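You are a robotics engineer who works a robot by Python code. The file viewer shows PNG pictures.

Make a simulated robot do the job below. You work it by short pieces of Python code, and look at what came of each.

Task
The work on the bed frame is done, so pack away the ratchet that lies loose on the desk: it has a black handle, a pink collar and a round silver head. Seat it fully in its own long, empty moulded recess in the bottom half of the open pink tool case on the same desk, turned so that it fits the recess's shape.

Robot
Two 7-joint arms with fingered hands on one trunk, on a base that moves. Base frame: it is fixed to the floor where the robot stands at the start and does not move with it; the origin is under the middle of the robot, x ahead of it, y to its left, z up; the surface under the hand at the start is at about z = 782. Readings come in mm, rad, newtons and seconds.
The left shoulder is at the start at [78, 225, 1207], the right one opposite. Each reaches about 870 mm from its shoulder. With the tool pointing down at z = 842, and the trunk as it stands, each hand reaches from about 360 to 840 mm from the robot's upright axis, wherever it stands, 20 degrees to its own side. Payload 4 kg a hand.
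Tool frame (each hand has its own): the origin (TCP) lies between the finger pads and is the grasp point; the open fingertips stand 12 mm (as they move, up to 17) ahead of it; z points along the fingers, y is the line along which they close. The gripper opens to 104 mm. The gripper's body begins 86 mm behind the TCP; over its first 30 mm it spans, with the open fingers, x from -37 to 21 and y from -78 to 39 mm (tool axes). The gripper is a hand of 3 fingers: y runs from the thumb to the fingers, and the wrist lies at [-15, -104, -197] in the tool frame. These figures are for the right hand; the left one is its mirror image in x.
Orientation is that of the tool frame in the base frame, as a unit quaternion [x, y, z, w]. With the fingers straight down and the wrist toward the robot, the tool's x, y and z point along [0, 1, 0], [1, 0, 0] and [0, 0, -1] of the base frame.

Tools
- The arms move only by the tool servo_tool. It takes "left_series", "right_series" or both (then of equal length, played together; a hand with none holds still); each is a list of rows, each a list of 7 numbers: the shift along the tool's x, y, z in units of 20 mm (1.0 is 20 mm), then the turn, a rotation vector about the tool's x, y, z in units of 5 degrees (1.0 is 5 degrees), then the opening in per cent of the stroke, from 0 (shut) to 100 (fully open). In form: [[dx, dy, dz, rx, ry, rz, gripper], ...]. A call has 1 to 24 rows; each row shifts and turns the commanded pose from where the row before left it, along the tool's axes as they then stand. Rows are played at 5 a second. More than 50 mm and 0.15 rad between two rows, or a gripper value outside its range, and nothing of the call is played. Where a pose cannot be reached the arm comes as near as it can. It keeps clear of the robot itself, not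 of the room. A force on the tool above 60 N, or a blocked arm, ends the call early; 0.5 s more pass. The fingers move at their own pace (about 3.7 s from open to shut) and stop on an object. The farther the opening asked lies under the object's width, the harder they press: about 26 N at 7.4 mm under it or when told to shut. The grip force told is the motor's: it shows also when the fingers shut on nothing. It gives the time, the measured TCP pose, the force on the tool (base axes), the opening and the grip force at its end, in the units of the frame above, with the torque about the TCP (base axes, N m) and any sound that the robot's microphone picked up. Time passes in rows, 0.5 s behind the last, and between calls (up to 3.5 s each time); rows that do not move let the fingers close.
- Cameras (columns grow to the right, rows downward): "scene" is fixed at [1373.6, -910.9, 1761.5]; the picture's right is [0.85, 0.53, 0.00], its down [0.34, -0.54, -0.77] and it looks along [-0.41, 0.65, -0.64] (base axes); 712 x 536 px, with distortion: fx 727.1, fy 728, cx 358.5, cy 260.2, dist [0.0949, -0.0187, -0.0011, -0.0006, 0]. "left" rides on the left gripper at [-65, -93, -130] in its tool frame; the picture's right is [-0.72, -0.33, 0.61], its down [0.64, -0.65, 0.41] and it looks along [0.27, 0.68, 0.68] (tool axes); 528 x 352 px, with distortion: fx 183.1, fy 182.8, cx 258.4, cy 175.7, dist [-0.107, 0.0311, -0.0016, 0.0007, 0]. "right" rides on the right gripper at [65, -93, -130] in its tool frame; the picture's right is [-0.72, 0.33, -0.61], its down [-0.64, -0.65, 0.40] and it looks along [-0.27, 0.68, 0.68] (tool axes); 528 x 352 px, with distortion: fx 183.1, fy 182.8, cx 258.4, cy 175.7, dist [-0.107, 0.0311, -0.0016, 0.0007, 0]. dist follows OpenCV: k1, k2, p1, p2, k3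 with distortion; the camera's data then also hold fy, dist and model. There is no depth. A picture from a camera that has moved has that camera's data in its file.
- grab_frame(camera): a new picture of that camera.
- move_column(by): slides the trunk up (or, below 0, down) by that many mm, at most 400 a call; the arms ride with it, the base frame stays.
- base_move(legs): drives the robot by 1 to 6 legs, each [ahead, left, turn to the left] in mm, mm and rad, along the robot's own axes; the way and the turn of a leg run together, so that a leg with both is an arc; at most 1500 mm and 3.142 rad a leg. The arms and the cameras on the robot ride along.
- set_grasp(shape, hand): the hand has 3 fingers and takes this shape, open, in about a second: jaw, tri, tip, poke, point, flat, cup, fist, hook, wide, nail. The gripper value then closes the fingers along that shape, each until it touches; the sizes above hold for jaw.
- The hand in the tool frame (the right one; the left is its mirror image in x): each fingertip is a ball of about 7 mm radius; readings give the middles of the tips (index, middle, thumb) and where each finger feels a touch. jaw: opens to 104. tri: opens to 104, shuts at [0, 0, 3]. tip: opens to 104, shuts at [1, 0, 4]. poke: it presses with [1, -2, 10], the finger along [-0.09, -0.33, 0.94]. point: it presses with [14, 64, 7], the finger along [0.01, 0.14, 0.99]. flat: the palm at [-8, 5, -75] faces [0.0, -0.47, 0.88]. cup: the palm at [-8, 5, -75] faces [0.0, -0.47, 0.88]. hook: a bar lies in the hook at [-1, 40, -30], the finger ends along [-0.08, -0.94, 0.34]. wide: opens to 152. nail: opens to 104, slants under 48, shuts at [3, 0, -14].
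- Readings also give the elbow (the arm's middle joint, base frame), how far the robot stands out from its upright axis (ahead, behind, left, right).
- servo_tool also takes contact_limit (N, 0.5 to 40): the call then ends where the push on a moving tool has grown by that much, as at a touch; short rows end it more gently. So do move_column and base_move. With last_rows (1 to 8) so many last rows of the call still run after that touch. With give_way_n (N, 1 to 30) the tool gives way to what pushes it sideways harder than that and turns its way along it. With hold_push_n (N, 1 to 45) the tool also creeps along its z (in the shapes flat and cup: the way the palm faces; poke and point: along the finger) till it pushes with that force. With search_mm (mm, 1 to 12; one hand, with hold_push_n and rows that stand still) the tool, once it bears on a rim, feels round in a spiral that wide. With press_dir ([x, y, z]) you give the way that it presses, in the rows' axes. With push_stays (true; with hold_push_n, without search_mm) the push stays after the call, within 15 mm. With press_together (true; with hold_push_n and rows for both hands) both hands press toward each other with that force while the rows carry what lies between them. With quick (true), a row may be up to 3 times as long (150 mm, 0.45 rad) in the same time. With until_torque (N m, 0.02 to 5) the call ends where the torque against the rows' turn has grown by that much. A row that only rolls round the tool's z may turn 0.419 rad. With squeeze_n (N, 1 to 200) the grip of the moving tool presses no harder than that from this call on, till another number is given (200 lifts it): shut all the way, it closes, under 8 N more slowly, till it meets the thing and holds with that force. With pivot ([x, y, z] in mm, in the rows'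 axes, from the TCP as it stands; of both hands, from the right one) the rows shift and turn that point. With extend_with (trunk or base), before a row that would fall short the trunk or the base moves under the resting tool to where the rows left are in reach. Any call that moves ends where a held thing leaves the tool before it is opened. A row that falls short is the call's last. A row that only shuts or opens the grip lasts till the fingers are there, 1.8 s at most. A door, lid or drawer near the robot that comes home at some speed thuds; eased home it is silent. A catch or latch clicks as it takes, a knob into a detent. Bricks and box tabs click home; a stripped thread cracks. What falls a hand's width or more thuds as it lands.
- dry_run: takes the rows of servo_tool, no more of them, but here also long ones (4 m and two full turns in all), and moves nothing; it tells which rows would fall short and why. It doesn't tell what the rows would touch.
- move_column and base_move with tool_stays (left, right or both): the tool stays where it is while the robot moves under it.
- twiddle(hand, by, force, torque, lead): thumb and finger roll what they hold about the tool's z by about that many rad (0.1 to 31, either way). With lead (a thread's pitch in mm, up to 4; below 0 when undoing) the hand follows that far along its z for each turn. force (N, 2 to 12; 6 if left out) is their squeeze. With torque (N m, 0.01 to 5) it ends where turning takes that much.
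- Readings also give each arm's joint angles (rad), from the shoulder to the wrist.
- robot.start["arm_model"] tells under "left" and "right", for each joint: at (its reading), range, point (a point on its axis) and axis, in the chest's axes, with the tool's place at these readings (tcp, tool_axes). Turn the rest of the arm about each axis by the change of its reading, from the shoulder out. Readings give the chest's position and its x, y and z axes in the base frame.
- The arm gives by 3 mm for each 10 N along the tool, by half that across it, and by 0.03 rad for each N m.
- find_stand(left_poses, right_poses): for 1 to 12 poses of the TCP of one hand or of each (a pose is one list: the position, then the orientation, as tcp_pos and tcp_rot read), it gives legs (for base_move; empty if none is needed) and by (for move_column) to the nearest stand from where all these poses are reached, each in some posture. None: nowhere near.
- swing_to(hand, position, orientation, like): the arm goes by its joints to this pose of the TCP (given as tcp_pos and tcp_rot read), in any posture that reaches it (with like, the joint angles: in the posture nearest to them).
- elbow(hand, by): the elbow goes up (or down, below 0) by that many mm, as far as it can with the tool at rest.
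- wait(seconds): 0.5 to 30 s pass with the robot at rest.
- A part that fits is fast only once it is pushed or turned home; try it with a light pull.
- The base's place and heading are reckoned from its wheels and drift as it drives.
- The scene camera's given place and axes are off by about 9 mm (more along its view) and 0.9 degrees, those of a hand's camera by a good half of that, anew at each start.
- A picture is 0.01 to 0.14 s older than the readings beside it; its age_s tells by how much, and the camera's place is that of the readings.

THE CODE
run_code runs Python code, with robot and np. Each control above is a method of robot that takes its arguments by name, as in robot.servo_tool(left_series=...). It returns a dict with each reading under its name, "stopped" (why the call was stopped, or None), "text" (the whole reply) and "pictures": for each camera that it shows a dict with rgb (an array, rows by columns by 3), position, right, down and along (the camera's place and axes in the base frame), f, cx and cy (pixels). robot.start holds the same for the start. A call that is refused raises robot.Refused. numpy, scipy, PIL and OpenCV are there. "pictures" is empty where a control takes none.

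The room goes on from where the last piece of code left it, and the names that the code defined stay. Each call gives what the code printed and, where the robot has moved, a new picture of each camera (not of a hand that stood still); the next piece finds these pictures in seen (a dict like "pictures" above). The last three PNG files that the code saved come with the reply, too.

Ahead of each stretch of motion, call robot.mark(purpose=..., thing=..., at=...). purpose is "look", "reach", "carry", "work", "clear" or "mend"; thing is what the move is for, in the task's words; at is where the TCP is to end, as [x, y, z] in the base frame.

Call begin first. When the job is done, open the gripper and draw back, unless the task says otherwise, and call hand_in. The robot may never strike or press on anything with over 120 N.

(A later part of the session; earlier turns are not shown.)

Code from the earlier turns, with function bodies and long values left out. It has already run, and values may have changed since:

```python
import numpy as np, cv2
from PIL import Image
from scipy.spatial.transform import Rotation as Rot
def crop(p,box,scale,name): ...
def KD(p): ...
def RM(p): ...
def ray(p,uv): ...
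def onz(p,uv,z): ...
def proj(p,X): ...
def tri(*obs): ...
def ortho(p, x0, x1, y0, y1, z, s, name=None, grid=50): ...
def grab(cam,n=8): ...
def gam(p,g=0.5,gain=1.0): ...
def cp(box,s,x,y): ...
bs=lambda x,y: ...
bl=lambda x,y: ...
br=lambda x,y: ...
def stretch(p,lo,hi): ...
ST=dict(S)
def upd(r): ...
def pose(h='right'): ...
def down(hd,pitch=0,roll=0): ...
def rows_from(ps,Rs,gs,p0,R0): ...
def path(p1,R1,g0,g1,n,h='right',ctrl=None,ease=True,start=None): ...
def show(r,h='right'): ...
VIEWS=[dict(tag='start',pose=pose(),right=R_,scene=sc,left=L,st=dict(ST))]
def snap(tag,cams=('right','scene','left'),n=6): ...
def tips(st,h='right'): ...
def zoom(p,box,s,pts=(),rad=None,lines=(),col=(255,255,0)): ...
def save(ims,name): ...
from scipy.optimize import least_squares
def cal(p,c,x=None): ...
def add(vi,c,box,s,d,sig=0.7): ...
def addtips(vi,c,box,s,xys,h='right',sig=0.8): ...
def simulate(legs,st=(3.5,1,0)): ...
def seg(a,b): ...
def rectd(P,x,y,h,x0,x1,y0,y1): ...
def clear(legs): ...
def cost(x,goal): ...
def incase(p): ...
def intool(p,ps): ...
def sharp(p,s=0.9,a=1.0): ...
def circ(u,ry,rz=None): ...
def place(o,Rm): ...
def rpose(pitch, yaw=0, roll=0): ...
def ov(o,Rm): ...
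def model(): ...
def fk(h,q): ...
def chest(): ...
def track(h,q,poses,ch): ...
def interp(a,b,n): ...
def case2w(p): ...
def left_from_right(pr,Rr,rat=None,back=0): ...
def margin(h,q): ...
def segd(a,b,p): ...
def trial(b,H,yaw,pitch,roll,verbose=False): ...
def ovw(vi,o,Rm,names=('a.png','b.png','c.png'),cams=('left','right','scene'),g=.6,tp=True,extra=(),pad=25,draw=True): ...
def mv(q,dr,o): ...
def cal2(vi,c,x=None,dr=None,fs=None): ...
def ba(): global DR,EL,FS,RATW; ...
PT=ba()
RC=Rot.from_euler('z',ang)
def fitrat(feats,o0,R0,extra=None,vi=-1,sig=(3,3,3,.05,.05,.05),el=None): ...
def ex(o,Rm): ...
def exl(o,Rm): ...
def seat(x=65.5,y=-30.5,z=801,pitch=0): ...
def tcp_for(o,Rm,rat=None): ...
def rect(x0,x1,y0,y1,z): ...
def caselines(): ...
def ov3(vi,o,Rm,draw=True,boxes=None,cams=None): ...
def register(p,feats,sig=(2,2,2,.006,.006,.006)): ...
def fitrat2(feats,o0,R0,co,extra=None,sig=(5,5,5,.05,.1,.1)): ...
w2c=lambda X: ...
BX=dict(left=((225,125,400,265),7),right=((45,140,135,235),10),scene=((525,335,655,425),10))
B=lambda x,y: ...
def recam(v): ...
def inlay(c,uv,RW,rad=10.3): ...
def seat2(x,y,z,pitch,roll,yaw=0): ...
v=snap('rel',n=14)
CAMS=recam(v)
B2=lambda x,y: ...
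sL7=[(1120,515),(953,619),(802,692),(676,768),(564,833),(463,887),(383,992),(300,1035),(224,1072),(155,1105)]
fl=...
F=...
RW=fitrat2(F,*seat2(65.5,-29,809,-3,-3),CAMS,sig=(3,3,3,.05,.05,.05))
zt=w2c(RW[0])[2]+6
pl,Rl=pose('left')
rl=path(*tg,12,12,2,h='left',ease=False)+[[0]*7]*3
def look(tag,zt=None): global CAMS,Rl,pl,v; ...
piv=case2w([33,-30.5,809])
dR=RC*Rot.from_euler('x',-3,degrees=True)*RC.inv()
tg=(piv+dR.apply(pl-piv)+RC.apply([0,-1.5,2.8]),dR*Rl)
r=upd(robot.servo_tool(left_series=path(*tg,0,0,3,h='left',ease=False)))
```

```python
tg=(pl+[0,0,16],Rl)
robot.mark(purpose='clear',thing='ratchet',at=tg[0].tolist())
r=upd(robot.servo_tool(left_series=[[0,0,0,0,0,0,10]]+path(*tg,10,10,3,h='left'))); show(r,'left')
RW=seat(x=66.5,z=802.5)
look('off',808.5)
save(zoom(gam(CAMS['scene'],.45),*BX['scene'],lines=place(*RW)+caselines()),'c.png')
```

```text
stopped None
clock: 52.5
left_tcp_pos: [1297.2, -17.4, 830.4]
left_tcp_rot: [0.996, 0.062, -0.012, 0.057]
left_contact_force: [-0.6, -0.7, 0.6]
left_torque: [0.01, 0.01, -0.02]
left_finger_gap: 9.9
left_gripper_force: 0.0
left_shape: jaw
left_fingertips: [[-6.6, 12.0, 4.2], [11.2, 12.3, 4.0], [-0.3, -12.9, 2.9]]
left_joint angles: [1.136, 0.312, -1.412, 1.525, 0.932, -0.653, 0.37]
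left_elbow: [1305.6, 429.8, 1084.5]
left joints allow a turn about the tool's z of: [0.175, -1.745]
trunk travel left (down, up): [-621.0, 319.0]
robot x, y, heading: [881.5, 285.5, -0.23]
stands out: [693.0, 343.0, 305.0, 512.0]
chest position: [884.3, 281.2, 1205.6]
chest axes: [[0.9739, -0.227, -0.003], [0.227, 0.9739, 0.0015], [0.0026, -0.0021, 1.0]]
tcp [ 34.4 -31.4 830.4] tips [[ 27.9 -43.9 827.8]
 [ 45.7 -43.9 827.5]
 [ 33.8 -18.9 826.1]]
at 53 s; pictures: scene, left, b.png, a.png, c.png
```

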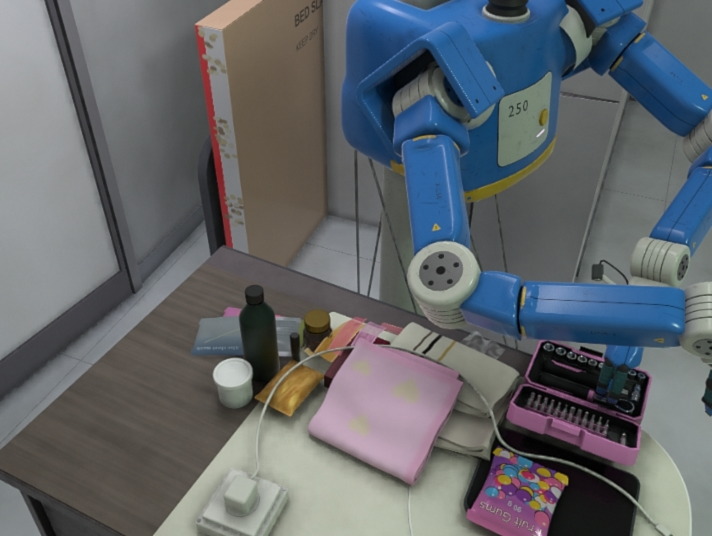

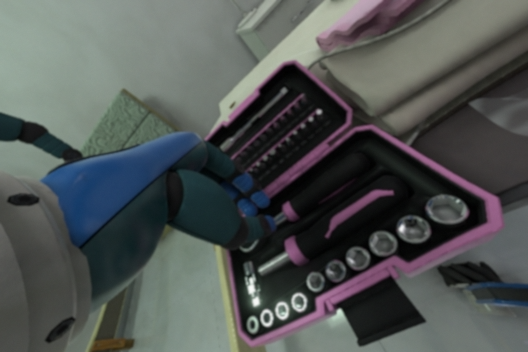

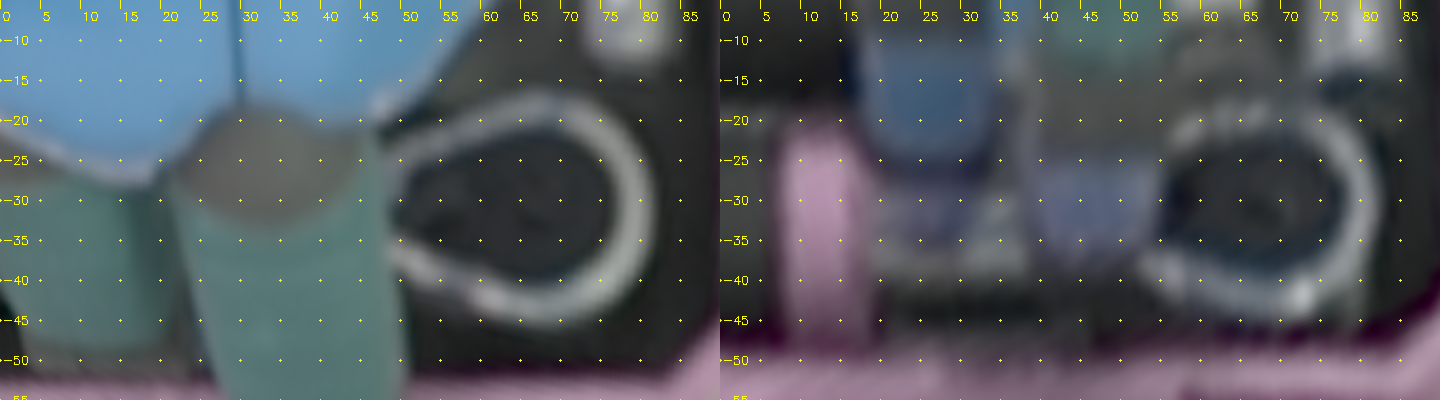

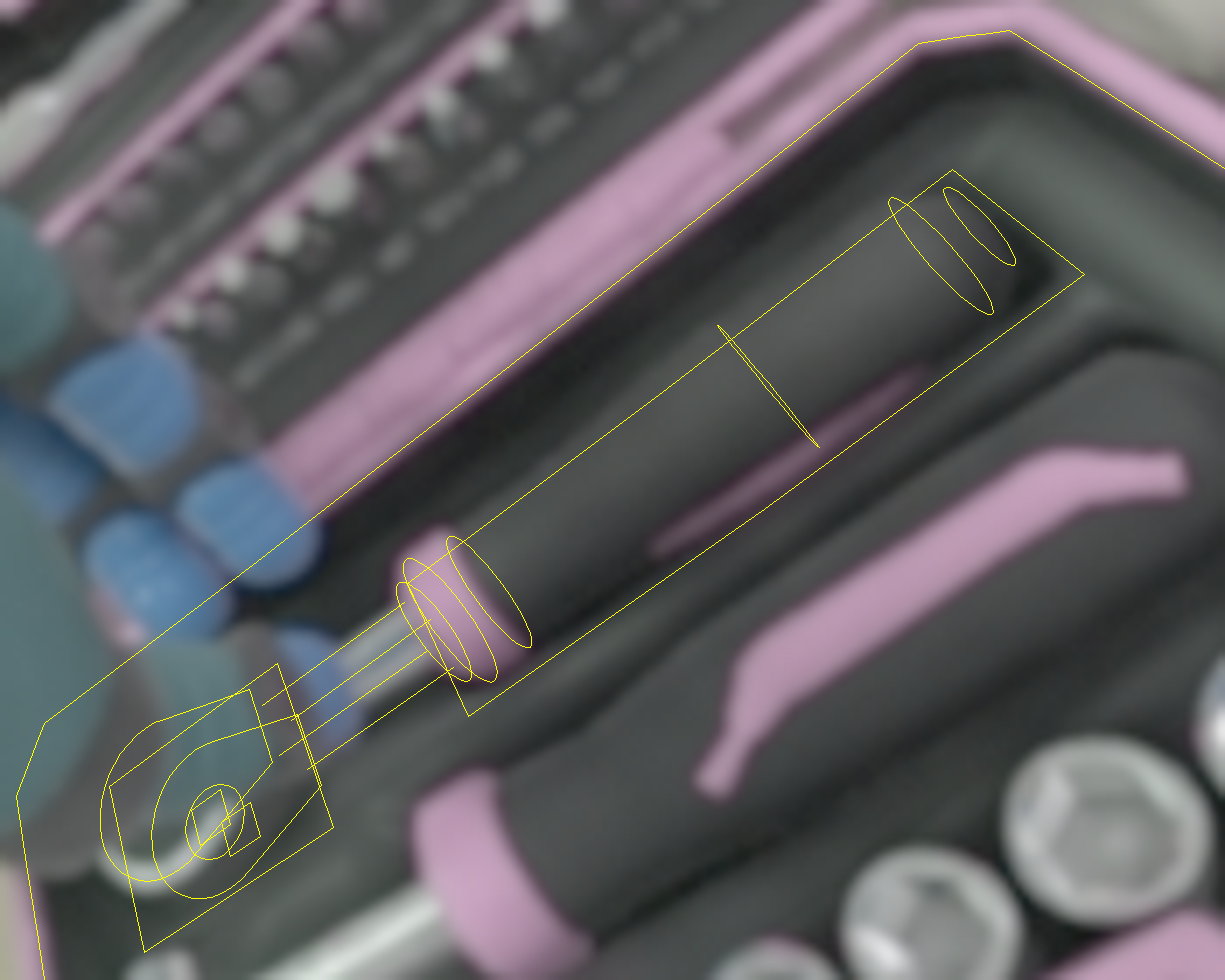

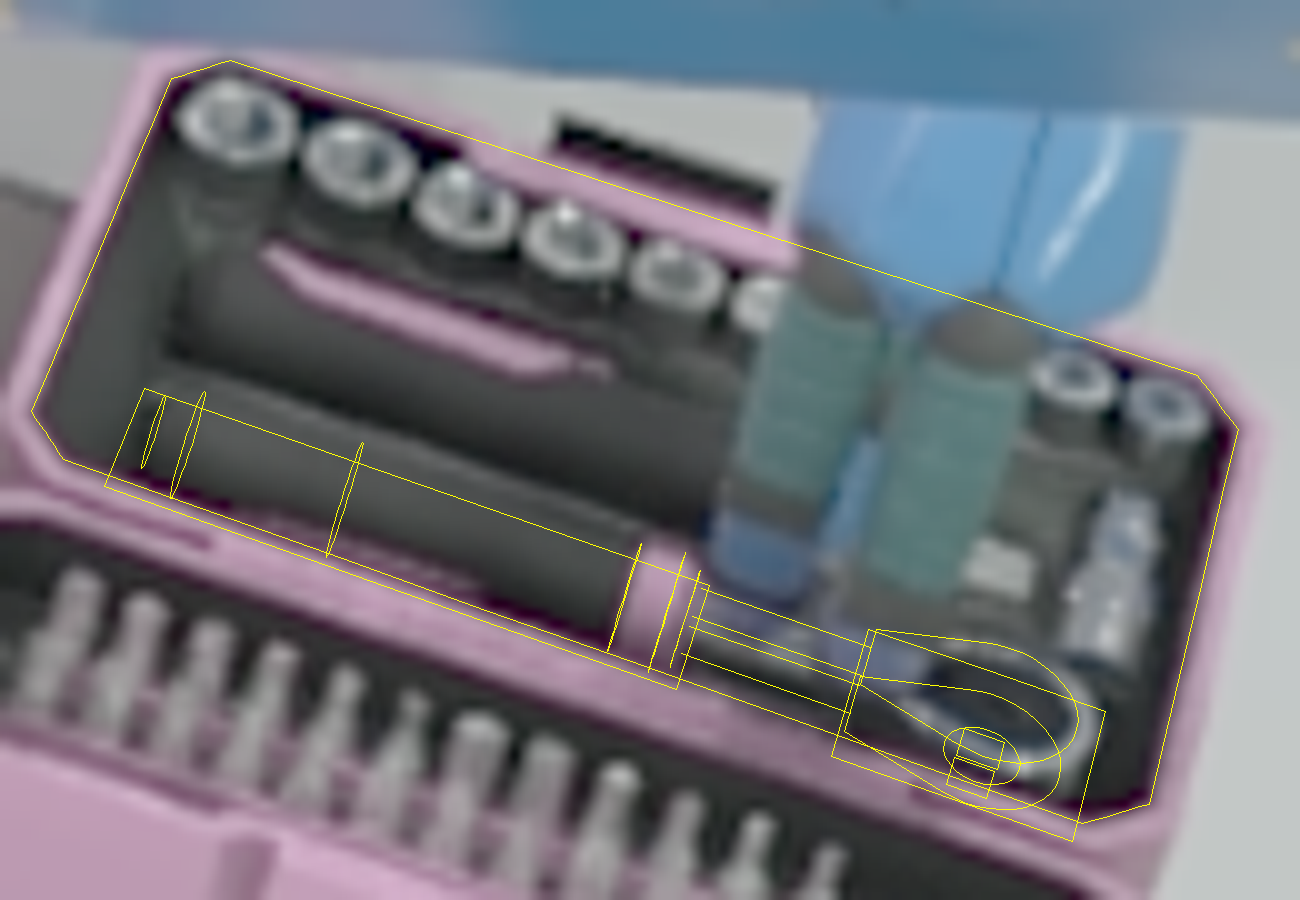

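```python
from scipy.ndimage import map_coordinates
def ringfit(c,z,c0):
    q=incase(c); pts=[]
    for a in np.radians(np.arange(-95,96,5)):
        rs=np.arange(8,17,.1); P=np.c_[c0[0]+rs*np.cos(a),c0[1]+rs*np.sin(a),np.full(len(rs),z)]; uv=proj(q,P)
        I=map_coordinates(q['avg'].mean(2),[uv[:,1],uv[:,0]],order=3); k=I.argmax()
        pts.append(P[k,:2])
    pts=np.array(pts)
    s=least_squares(lambda x:(np.hypot((pts[:,0]-x[0])/x[2],(pts[:,1]-x[1])/x[3])-1)*12,[*c0,12.5,12.5],loss='soft_l1',f_scale=.3)
    return s.x.round(1),pts[[0,1,2,-3,-2,-1],1].round(1)
for tag,z,c0 in(('hover',853.4,(63,-30.5)),('in2',817.7,(65.5,-30)),('rel',816,(66,-27.5)),('repinch',816,(66,-30)),('shift',810,(66.8,-31.7)),('off',808.5,(66.8,-30.7))):
    w_=[x for x in VIEWS if x['tag']==tag][-1]
    print(tag,*[ringfit({**CAMS[c],'avg':w_[c]['avg']},z,c0) for c in('right','scene')])
v['left']=grab('left',30); v['scene']=grab('scene',30); v['right']=grab('right',30)
save(zoom(gam(sharp(v['left']),.4),(225,125,400,275),8),'a.png')
save([zoom(gam(sharp(v['right']),.4),(65,185,125,235),14),zoom(gam(sharp(v['scene']),.4),(600,385,650,425),16)],'b.png')
```

```text
hover (array([-5.090914e+05, -2.930000e+01,  5.091677e+05,  2.127000e+03]), array([-43.4, -43.5, -43.2, -15. , -14.6, -14.3])) (array([ 64.4, -30.5,  12.1,  13.9]), array([-43.7, -43.8, -44.1, -16.4, -16.6, -17. ]))
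in2 (array([ 66. , -29.8,  12.4,  12.2]), array([-42.2, -42.2, -42.1, -17.7, -17.8, -17.8])) (array([-4.295860e+05, -2.850000e+01,  4.296652e+05,  1.899400e+03]), array([-41.4, -41.5, -41.6, -18.6, -13.1, -13.2]))
rel (array([ 65.5, -27.8,  13. ,  13.1]), array([-40.9, -41.2, -40.9, -15.1, -14.9, -14.7])) (array([-5.280490e+05, -2.610000e+01,  5.281298e+05,  2.100100e+03]), array([-40.1, -40.3, -40.3, -14.2, -10.6, -10.7]))
repinch (array([ 66.6, -29.9,  12.1,  13. ]), array([-42.7, -42.8, -42.9, -16.7, -17.1, -17.2])) (array([-5.564467e+05, -2.890000e+01,  5.565272e+05,  2.308400e+03]), array([-43.4, -43.2, -43.1, -16.5, -13.1, -13.2]))
shift (array([ 67.8, -31.7,  11.8,  12. ]), array([-43.6, -43.8, -43.9, -19.8, -19.7, -19.6])) (array([ 69.3, -32.1,  11.1,  11.7]), array([-43.2, -43.5, -43.5, -20.3, -20.7, -21. ]))
off (array([ 66.9, -30.9,  12.5,  12.4]), array([-43.3, -43.4, -43.3, -18.3, -18.5, -18.7])) (array([ 69.4, -30.7,  10.8,  11.6]), array([-41.7, -42. , -42.3, -19.1, -19.4, -19.7]))
at 53 s; pictures: a.png, b.png
```

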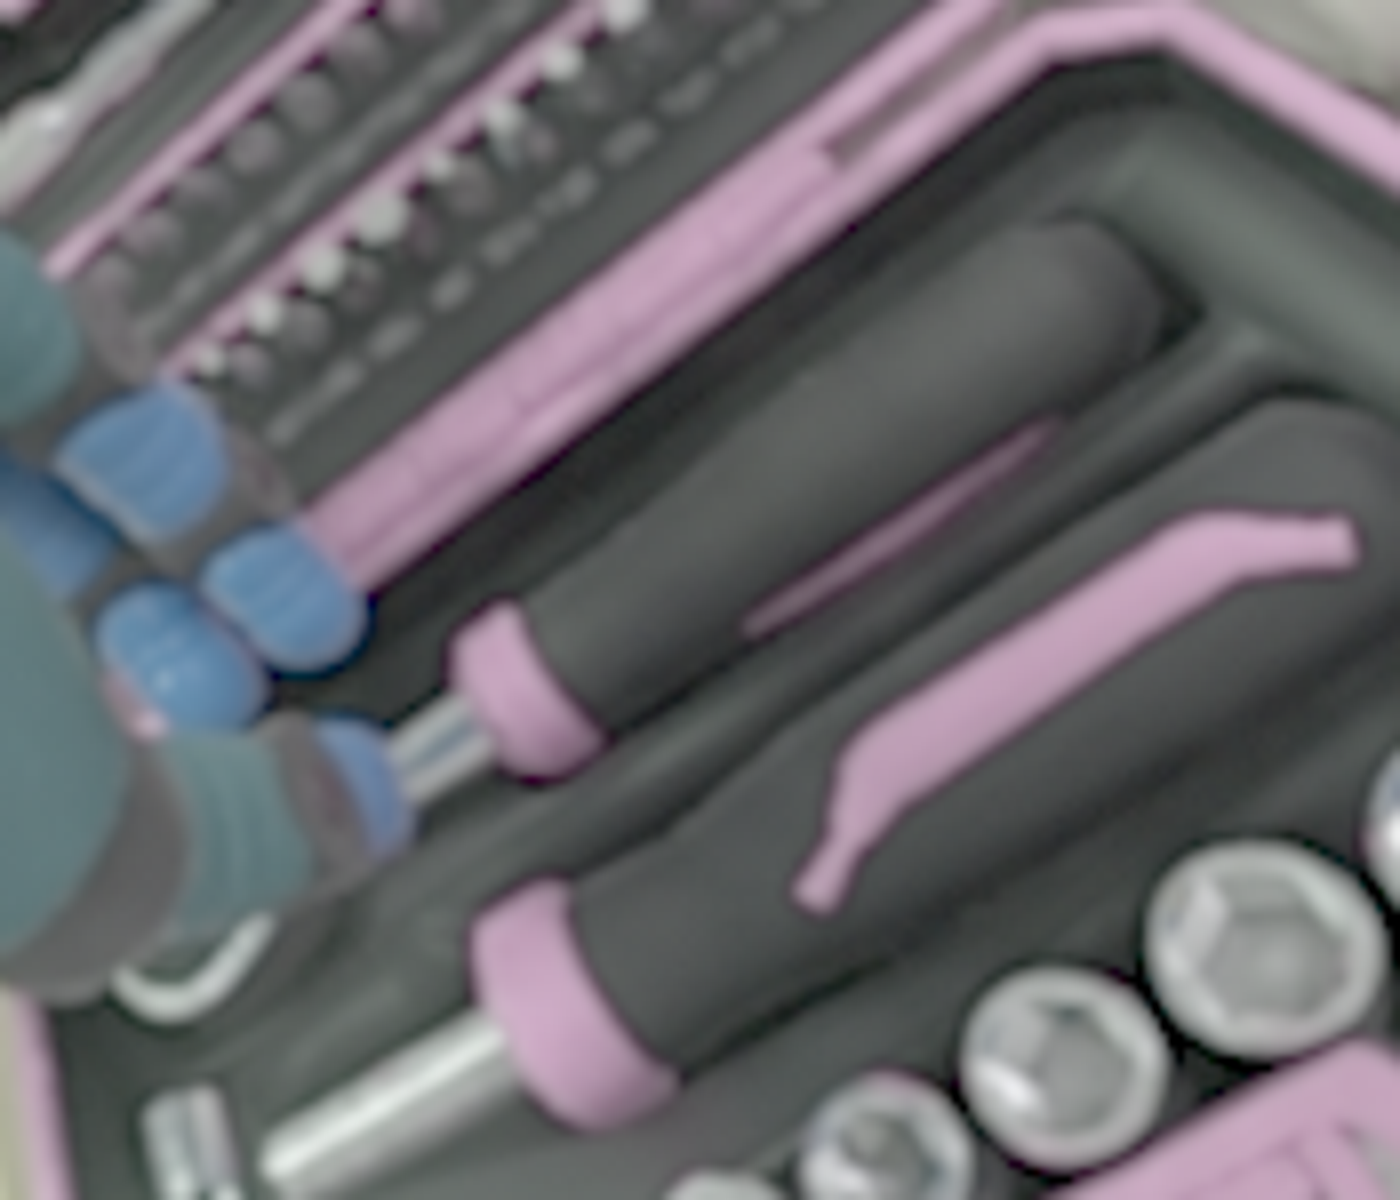

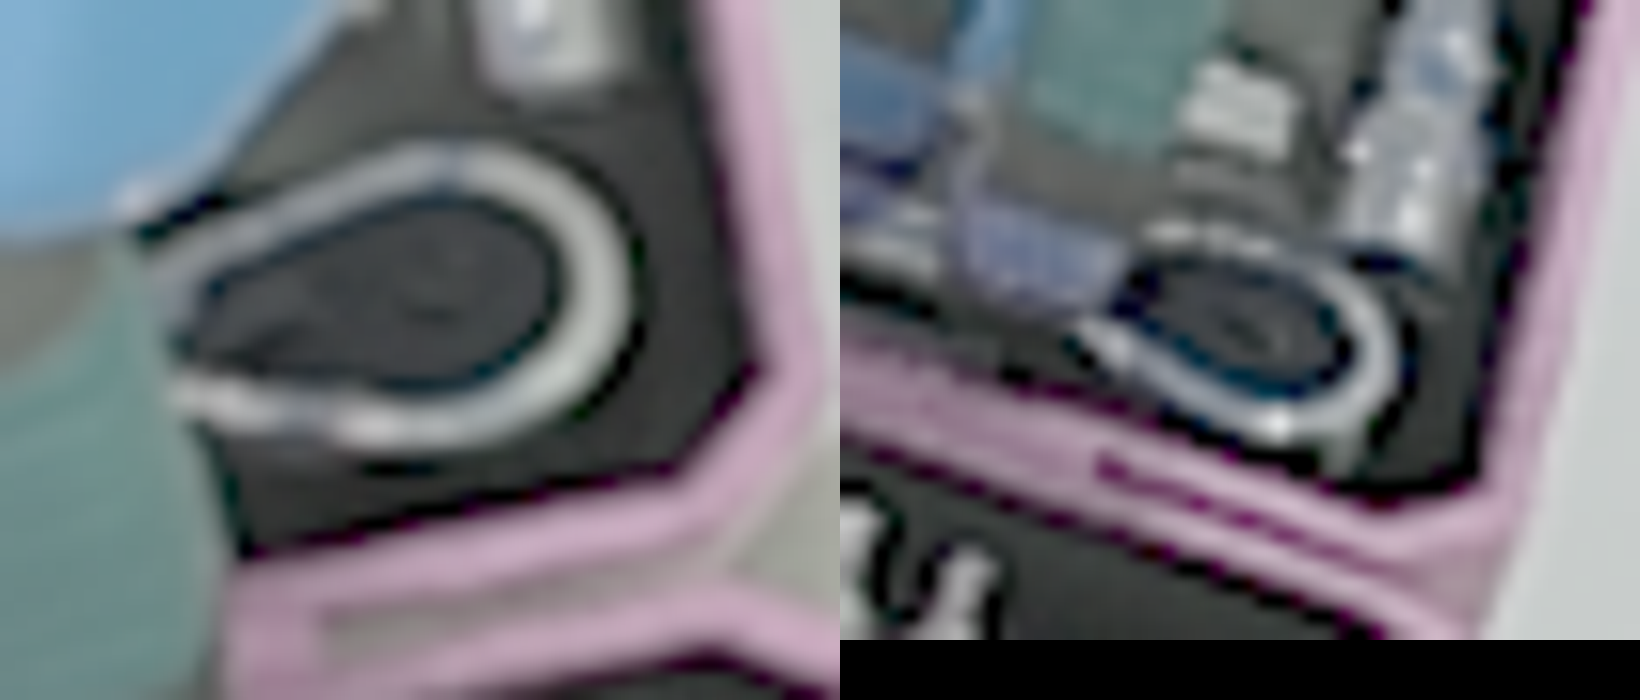

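```python
pl,Rl=pose('left'); dR=RC*Rot.from_euler('x',3.0,degrees=True)*RC.inv(); Rt=dR*Rl
tp=case2w([63.5,-30.5,820.0])
robot.mark(purpose='work',thing='ratchet',at=case2w([63.5,-29.5,816.5]).tolist())
r=upd(robot.servo_tool(left_series=path(tp,Rt,2,0,6,h='left',ctrl=case2w([61,-30.8,831])))); show(r,'left')
pl,Rl=pose('left'); print(w2c(tips(ST,'left')).round(1))
if r['stopped'] is None:
    r=upd(robot.servo_tool(left_series=[[0]*7]*3+[[0,-0.02,0,0,0,0,0]]*3+[[0]*7]*2,hold_push_n=7)); show(r,'left')
look('press',808)
print(*[ringfit(CAMS[c],808,(66.8,-30.5)) for c in('right','scene')])
```

```text
stopped None
clock: 54.2
left_tcp_pos: [1324.5, -13.3, 822.8]
left_tcp_rot: [0.997, 0.061, -0.013, 0.034]
left_contact_force: [-1.4, -0.9, 6.0]
left_torque: [0.01, 0.02, 0.02]
left_finger_gap: 0.0
left_gripper_force: 8.1
left_shape: jaw
left_fingertips: [[-5.8, 1.1, 3.7], [10.0, 2.9, 3.9], [1.0, -6.0, 2.9]]
left_joint angles: [1.176, 0.297, -1.428, 1.412, 1.096, -0.639, 0.227]
left_elbow: [1306.9, 416.2, 1093.3]
left joints allow a turn about the tool's z of: [1.222, -1.92]
trunk travel left (down, up): [-621.0, 319.0]
robot x, y, heading: [881.5, 285.5, -0.23]
stands out: [692.0, 343.0, 302.0, 512.0]
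chest position: [882.4, 280.0, 1204.2]
chest axes: [[0.9739, -0.227, -0.0021], [0.227, 0.9739, 0.0014], [0.0017, -0.0019, 1.0]]
[[ 56.1 -31.7 819.4]
 [ 71.9 -33.3 818.8]
 [ 62.8 -24.4 819.5]]
stopped None
clock: 56.2
left_tcp_pos: [1324.3, -13.7, 821.7]
left_tcp_rot: [0.998, 0.06, -0.013, 0.034]
left_contact_force: [-0.1, -1.6, 7.6]
left_mean force: [-0.26, -2.49, 6.59]
left_torque: [0.0, 0.04, -0.01]
left_finger_gap: 0.0
left_gripper_force: 7.3
left_shape: jaw
left_fingertips: [[-7.1, 0.8, 2.6], [11.2, 1.8, 2.3], [2.0, -5.4, 3.3]]
left_joint angles: [1.175, 0.298, -1.428, 1.412, 1.094, -0.635, 0.225]
left_elbow: [1308.3, 416.2, 1094.7]
left joints allow a turn about the tool's z of: [1.222, -1.92]
trunk travel left (down, up): [-621.0, 319.0]
robot x, y, heading: [881.5, 285.5, -0.23]
stands out: [692.0, 343.0, 302.0, 512.0]
chest position: [882.4, 279.9, 1204.2]
chest axes: [[0.9739, -0.227, -0.0021], [0.227, 0.9739, 0.0016], [0.0017, -0.002, 1.0]]
tcp [ 61.7 -30.6 821.7] tips [[ 54.5 -31.7 819.4]
 [ 72.9 -32.4 819.2]
 [ 63.5 -25.4 818. ]]
(array([-4.374499e+05, -3.120000e+01,  4.375326e+05,  2.082500e+03]), array([-43.2, -47.4, -47.3, -16.4, -14.7, -13.7])) (array([-3.281300e+05, -2.650000e+01,  3.282062e+05,  2.853500e+03]), array([-41.7, -42. , -41.8, -22.5, -22.5, -22.5]))
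at 56 s; pictures: scene, left, b.png, a.png
```

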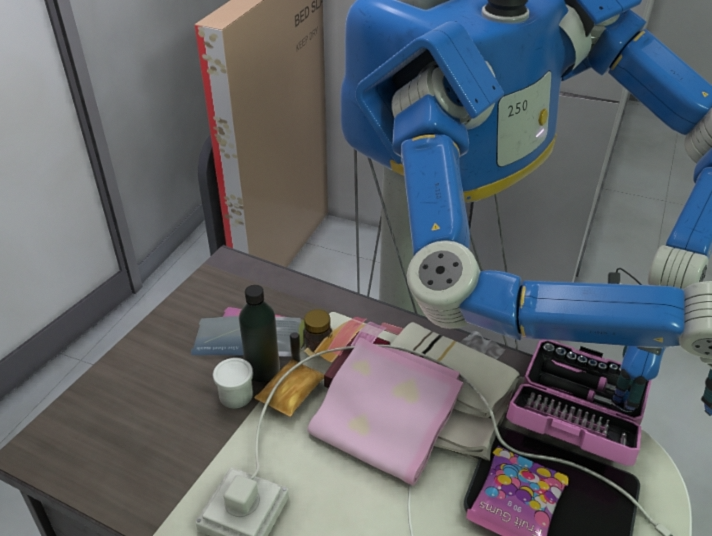

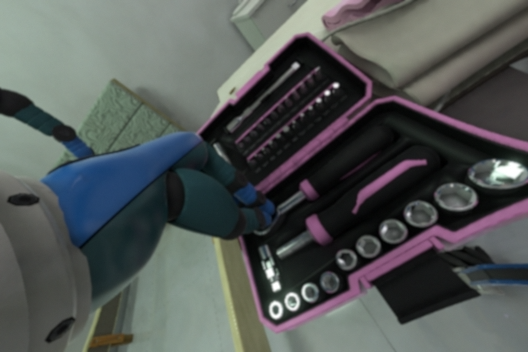

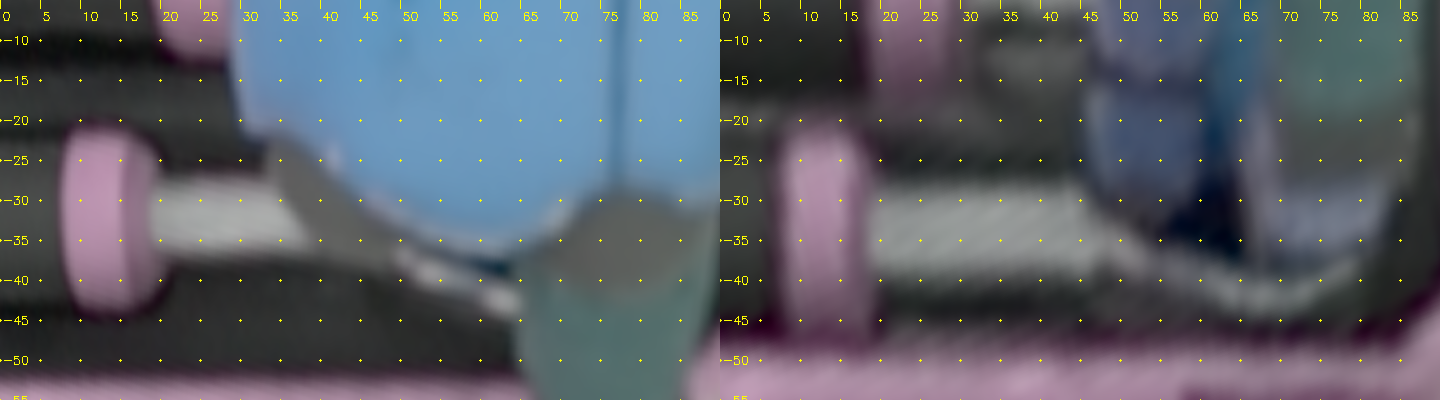

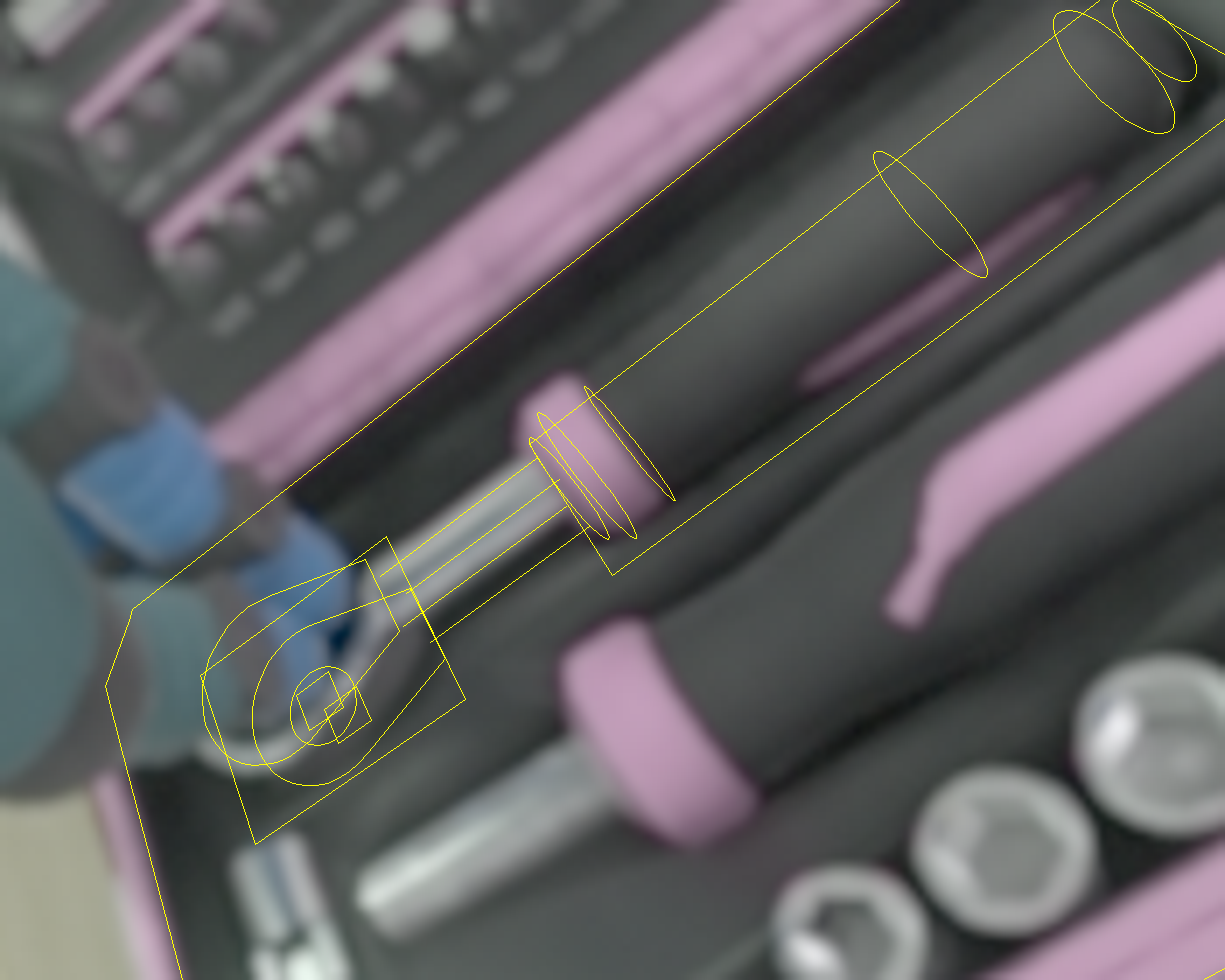

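```python
pl,Rl=pose('left'); tp=pl+[0,15,70]
robot.mark(purpose='clear',thing='ratchet',at=tp.tolist())
rl=path(tp,Rl,0,45,8,h='left',ctrl=pl+[0,0,40]); rl[0][6]=0
r=upd(robot.servo_tool(left_series=rl)); show(r,'left')
look('up',808.5)
print(*[ringfit(CAMS[c],808.5,(66.8,-30.5)) for c in('right','scene')])
save(zoom(gam(sharp(v['left']),.45),(220,150,440,320),6),'a.png')
save(zoom(gam(sharp(v['scene']),.45),*BX['scene']),'c.png')
```

```text
stopped None
clock: 58.2
left_tcp_pos: [1324.9, 1.5, 890.4]
left_tcp_rot: [0.997, 0.062, -0.012, 0.032]
left_contact_force: [-0.5, -0.7, -0.1]
left_torque: [0.02, 0.02, 0.01]
left_finger_gap: 45.4
left_gripper_force: 0.0
left_shape: jaw
left_fingertips: [[-6.1, 30.3, 4.7], [10.8, 29.8, 4.3], [-0.3, -30.6, 2.7]]
left_joint angles: [1.244, 0.407, -1.356, 1.59, 1.127, -0.752, 0.29]
left_elbow: [1324.4, 439.9, 1124.3]
left joints allow a turn about the tool's z of: [1.571, -2.443]
trunk travel left (down, up): [-621.0, 319.0]
robot x, y, heading: [881.5, 285.5, -0.23]
stands out: [693.0, 343.0, 312.0, 512.0]
chest position: [884.9, 281.2, 1205.8]
chest axes: [[0.9739, -0.227, -0.003], [0.227, 0.9739, 0.0013], [0.0026, -0.0019, 1.0]]
tcp [ 63.9 -15.6 890.4] tips [[ 58.2 -46.2 887.8]
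 [ 75.1 -45.4 887.7]
 [ 63.   14.8 885.8]]
(array([-3.280512e+05, -2.820000e+01,  3.281276e+05,  2.830600e+03]), array([-43.2, -43.3, -43. , -19. , -18.7, -18.6])) (array([ 68.9, -30.2,  11.4,  11.7]), array([-41.4, -41.6, -41.7, -18.7, -18.9, -18.4]))
at 58 s; pictures: scene, left, b.png, a.png, c.png
```

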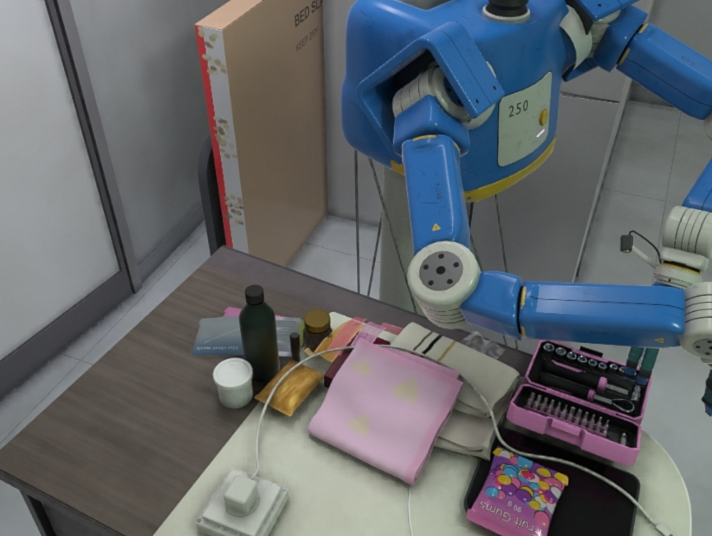

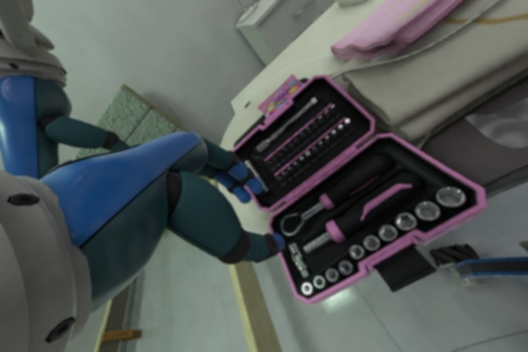

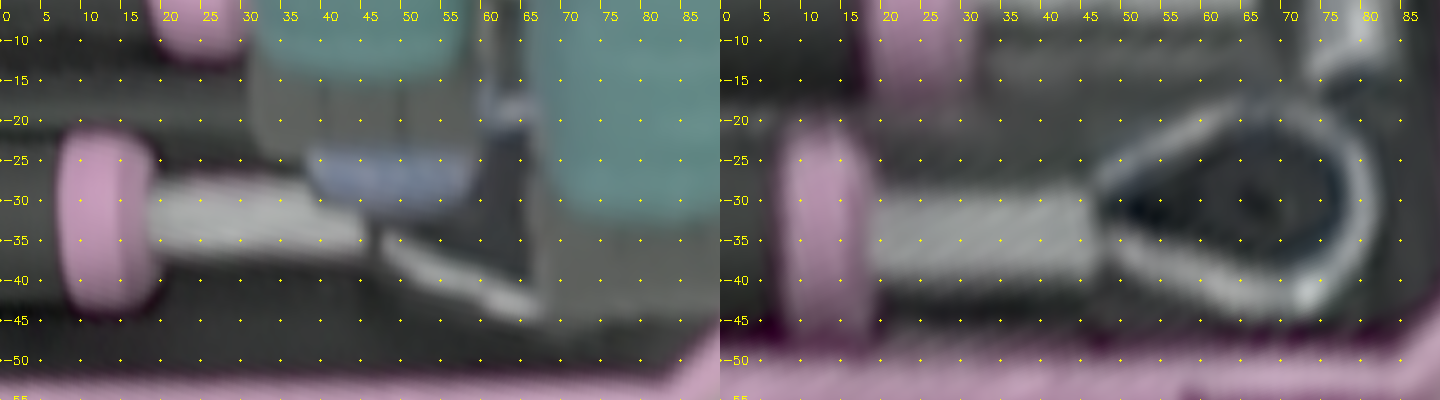

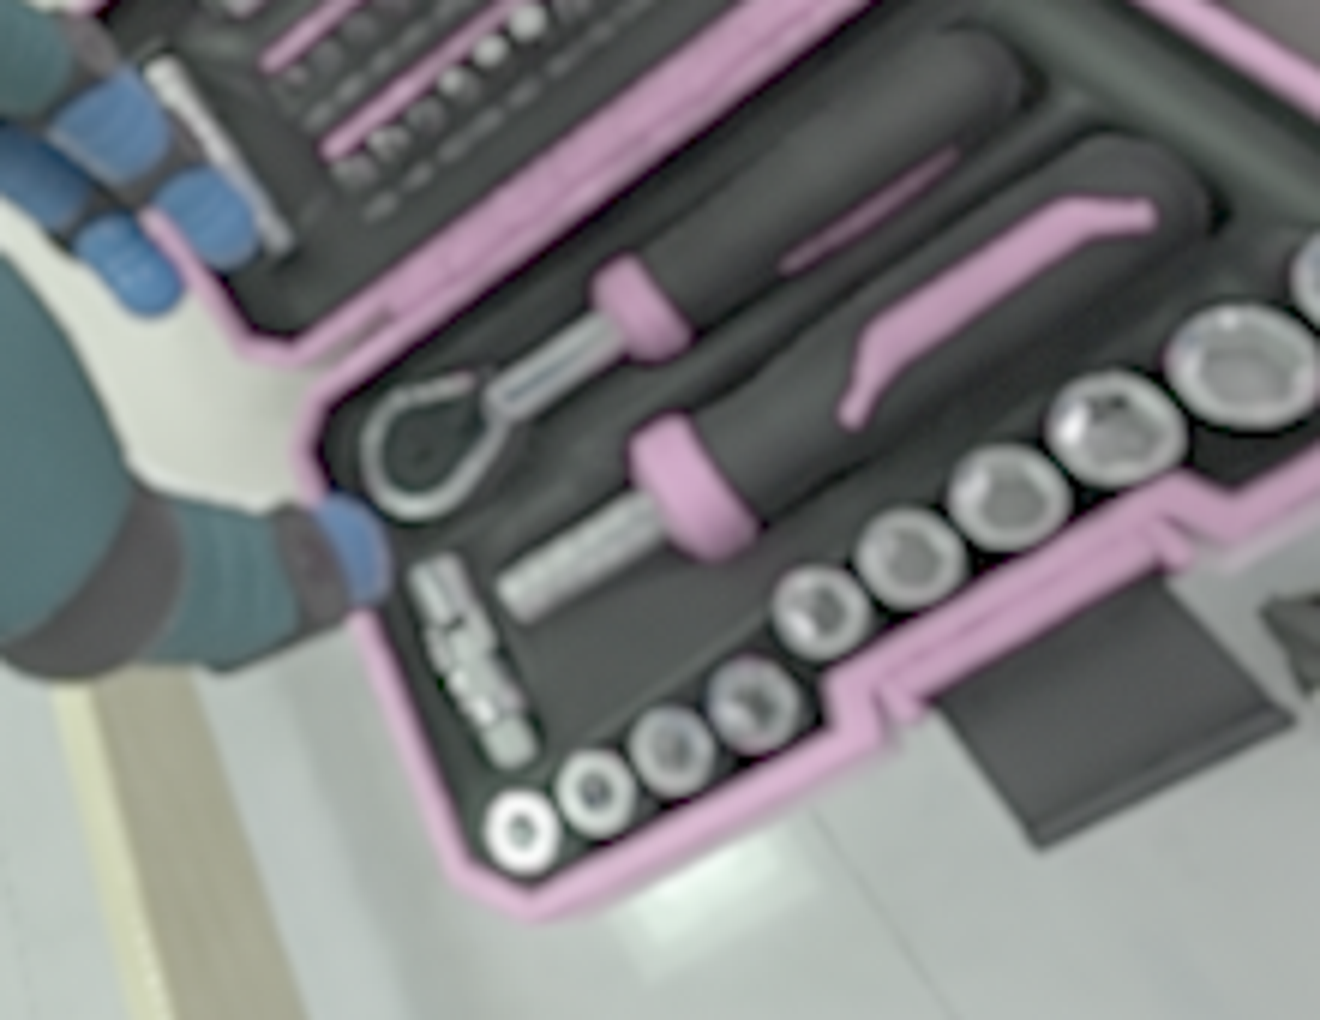

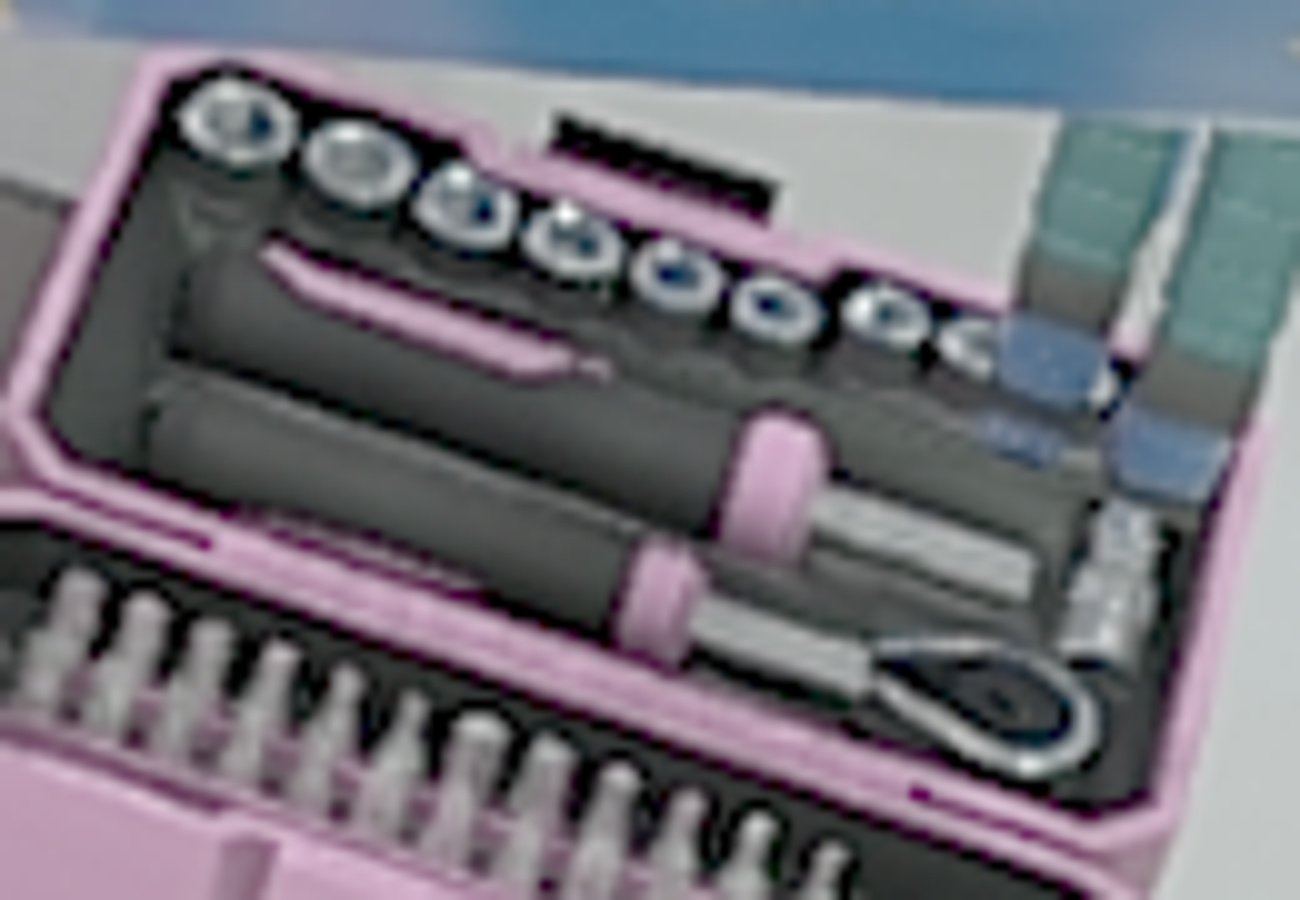

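```python
B3=lambda x,y:cp((220,150),6,x,y)
fl=[(k,B3(*x),.6) for k,x in dict(s1=(1246,366),s2=(1116,429),s3=(1008,497),s4=(910,558),s5=(822,612),s6=(754,704),s7=(673,750),s8=(595,792),s9=(522,830),c3=(527,889),c4=(476,853),c5=(318,468),c6=(332,414),h2=(392,311)).items()]
CAMS['left']=register(cal2(-1,'left'),fl)
fs=[(k,cp((525,335),10,*x),.4) for k,x in dict(s0=(238,123),s1=(358,163),s2=(467,207),s3=(572,242),s4=(676,275),s5=(776,308),s6=(887,315),c6=(1090,821),c8=(33,414)).items()]
CAMS['scene']=register(CAMS['scene'],fs,(1,1,1,.001,.001,.001))
for c in('left','scene'): print(c,incase(CAMS[c])['position'].round(),ringfit(CAMS[c],808.5,(66.8,-30.5)))
print('collar',w2c(tri((CAMS['left'],B3(642,308)),(CAMS['right'],proj(CAMS['right'],case2w([13,-32.6,808.5]))[0]),(CAMS['scene'],cp((525,335),10,655,603)))[0]))
ims=[ortho(gam(incase(CAMS[c]),.45),-90,90,-55,-5,z,7,None,10) for c,z in(('left',808.5),('scene',808.5),('left',802),('scene',802))]
Image.fromarray(np.vstack(ims)).save('a.png')
save(zoom(stretch(CAMS['left'],5,60),(268,185,345,245),16,lines=caselines()),'b.png')
```

```text
reg [ 2.8 -1.6 -2.2] [ 0.23 -0.14 -0.19] rms 1.17
reg [-0.1 -0.1  0.1] [0.02 0.   0.02] rms 0.58
left [  -4.   86. 1017.] (array([ 68.3, -33. ,  12.2,  13. ]), array([-45.4, -45.9, -46.1, -20. , -20. , -20.1]))
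scene [  20. -928. 1764.] (array([ 68.7, -29.8,  11.3,  11.6]), array([-41. , -41.2, -41.3, -18.2, -18.5, -18.1]))
collar [ 12.00810915 -31.67756011 805.3       ]
at 58 s; pictures: a.png, b.png
```

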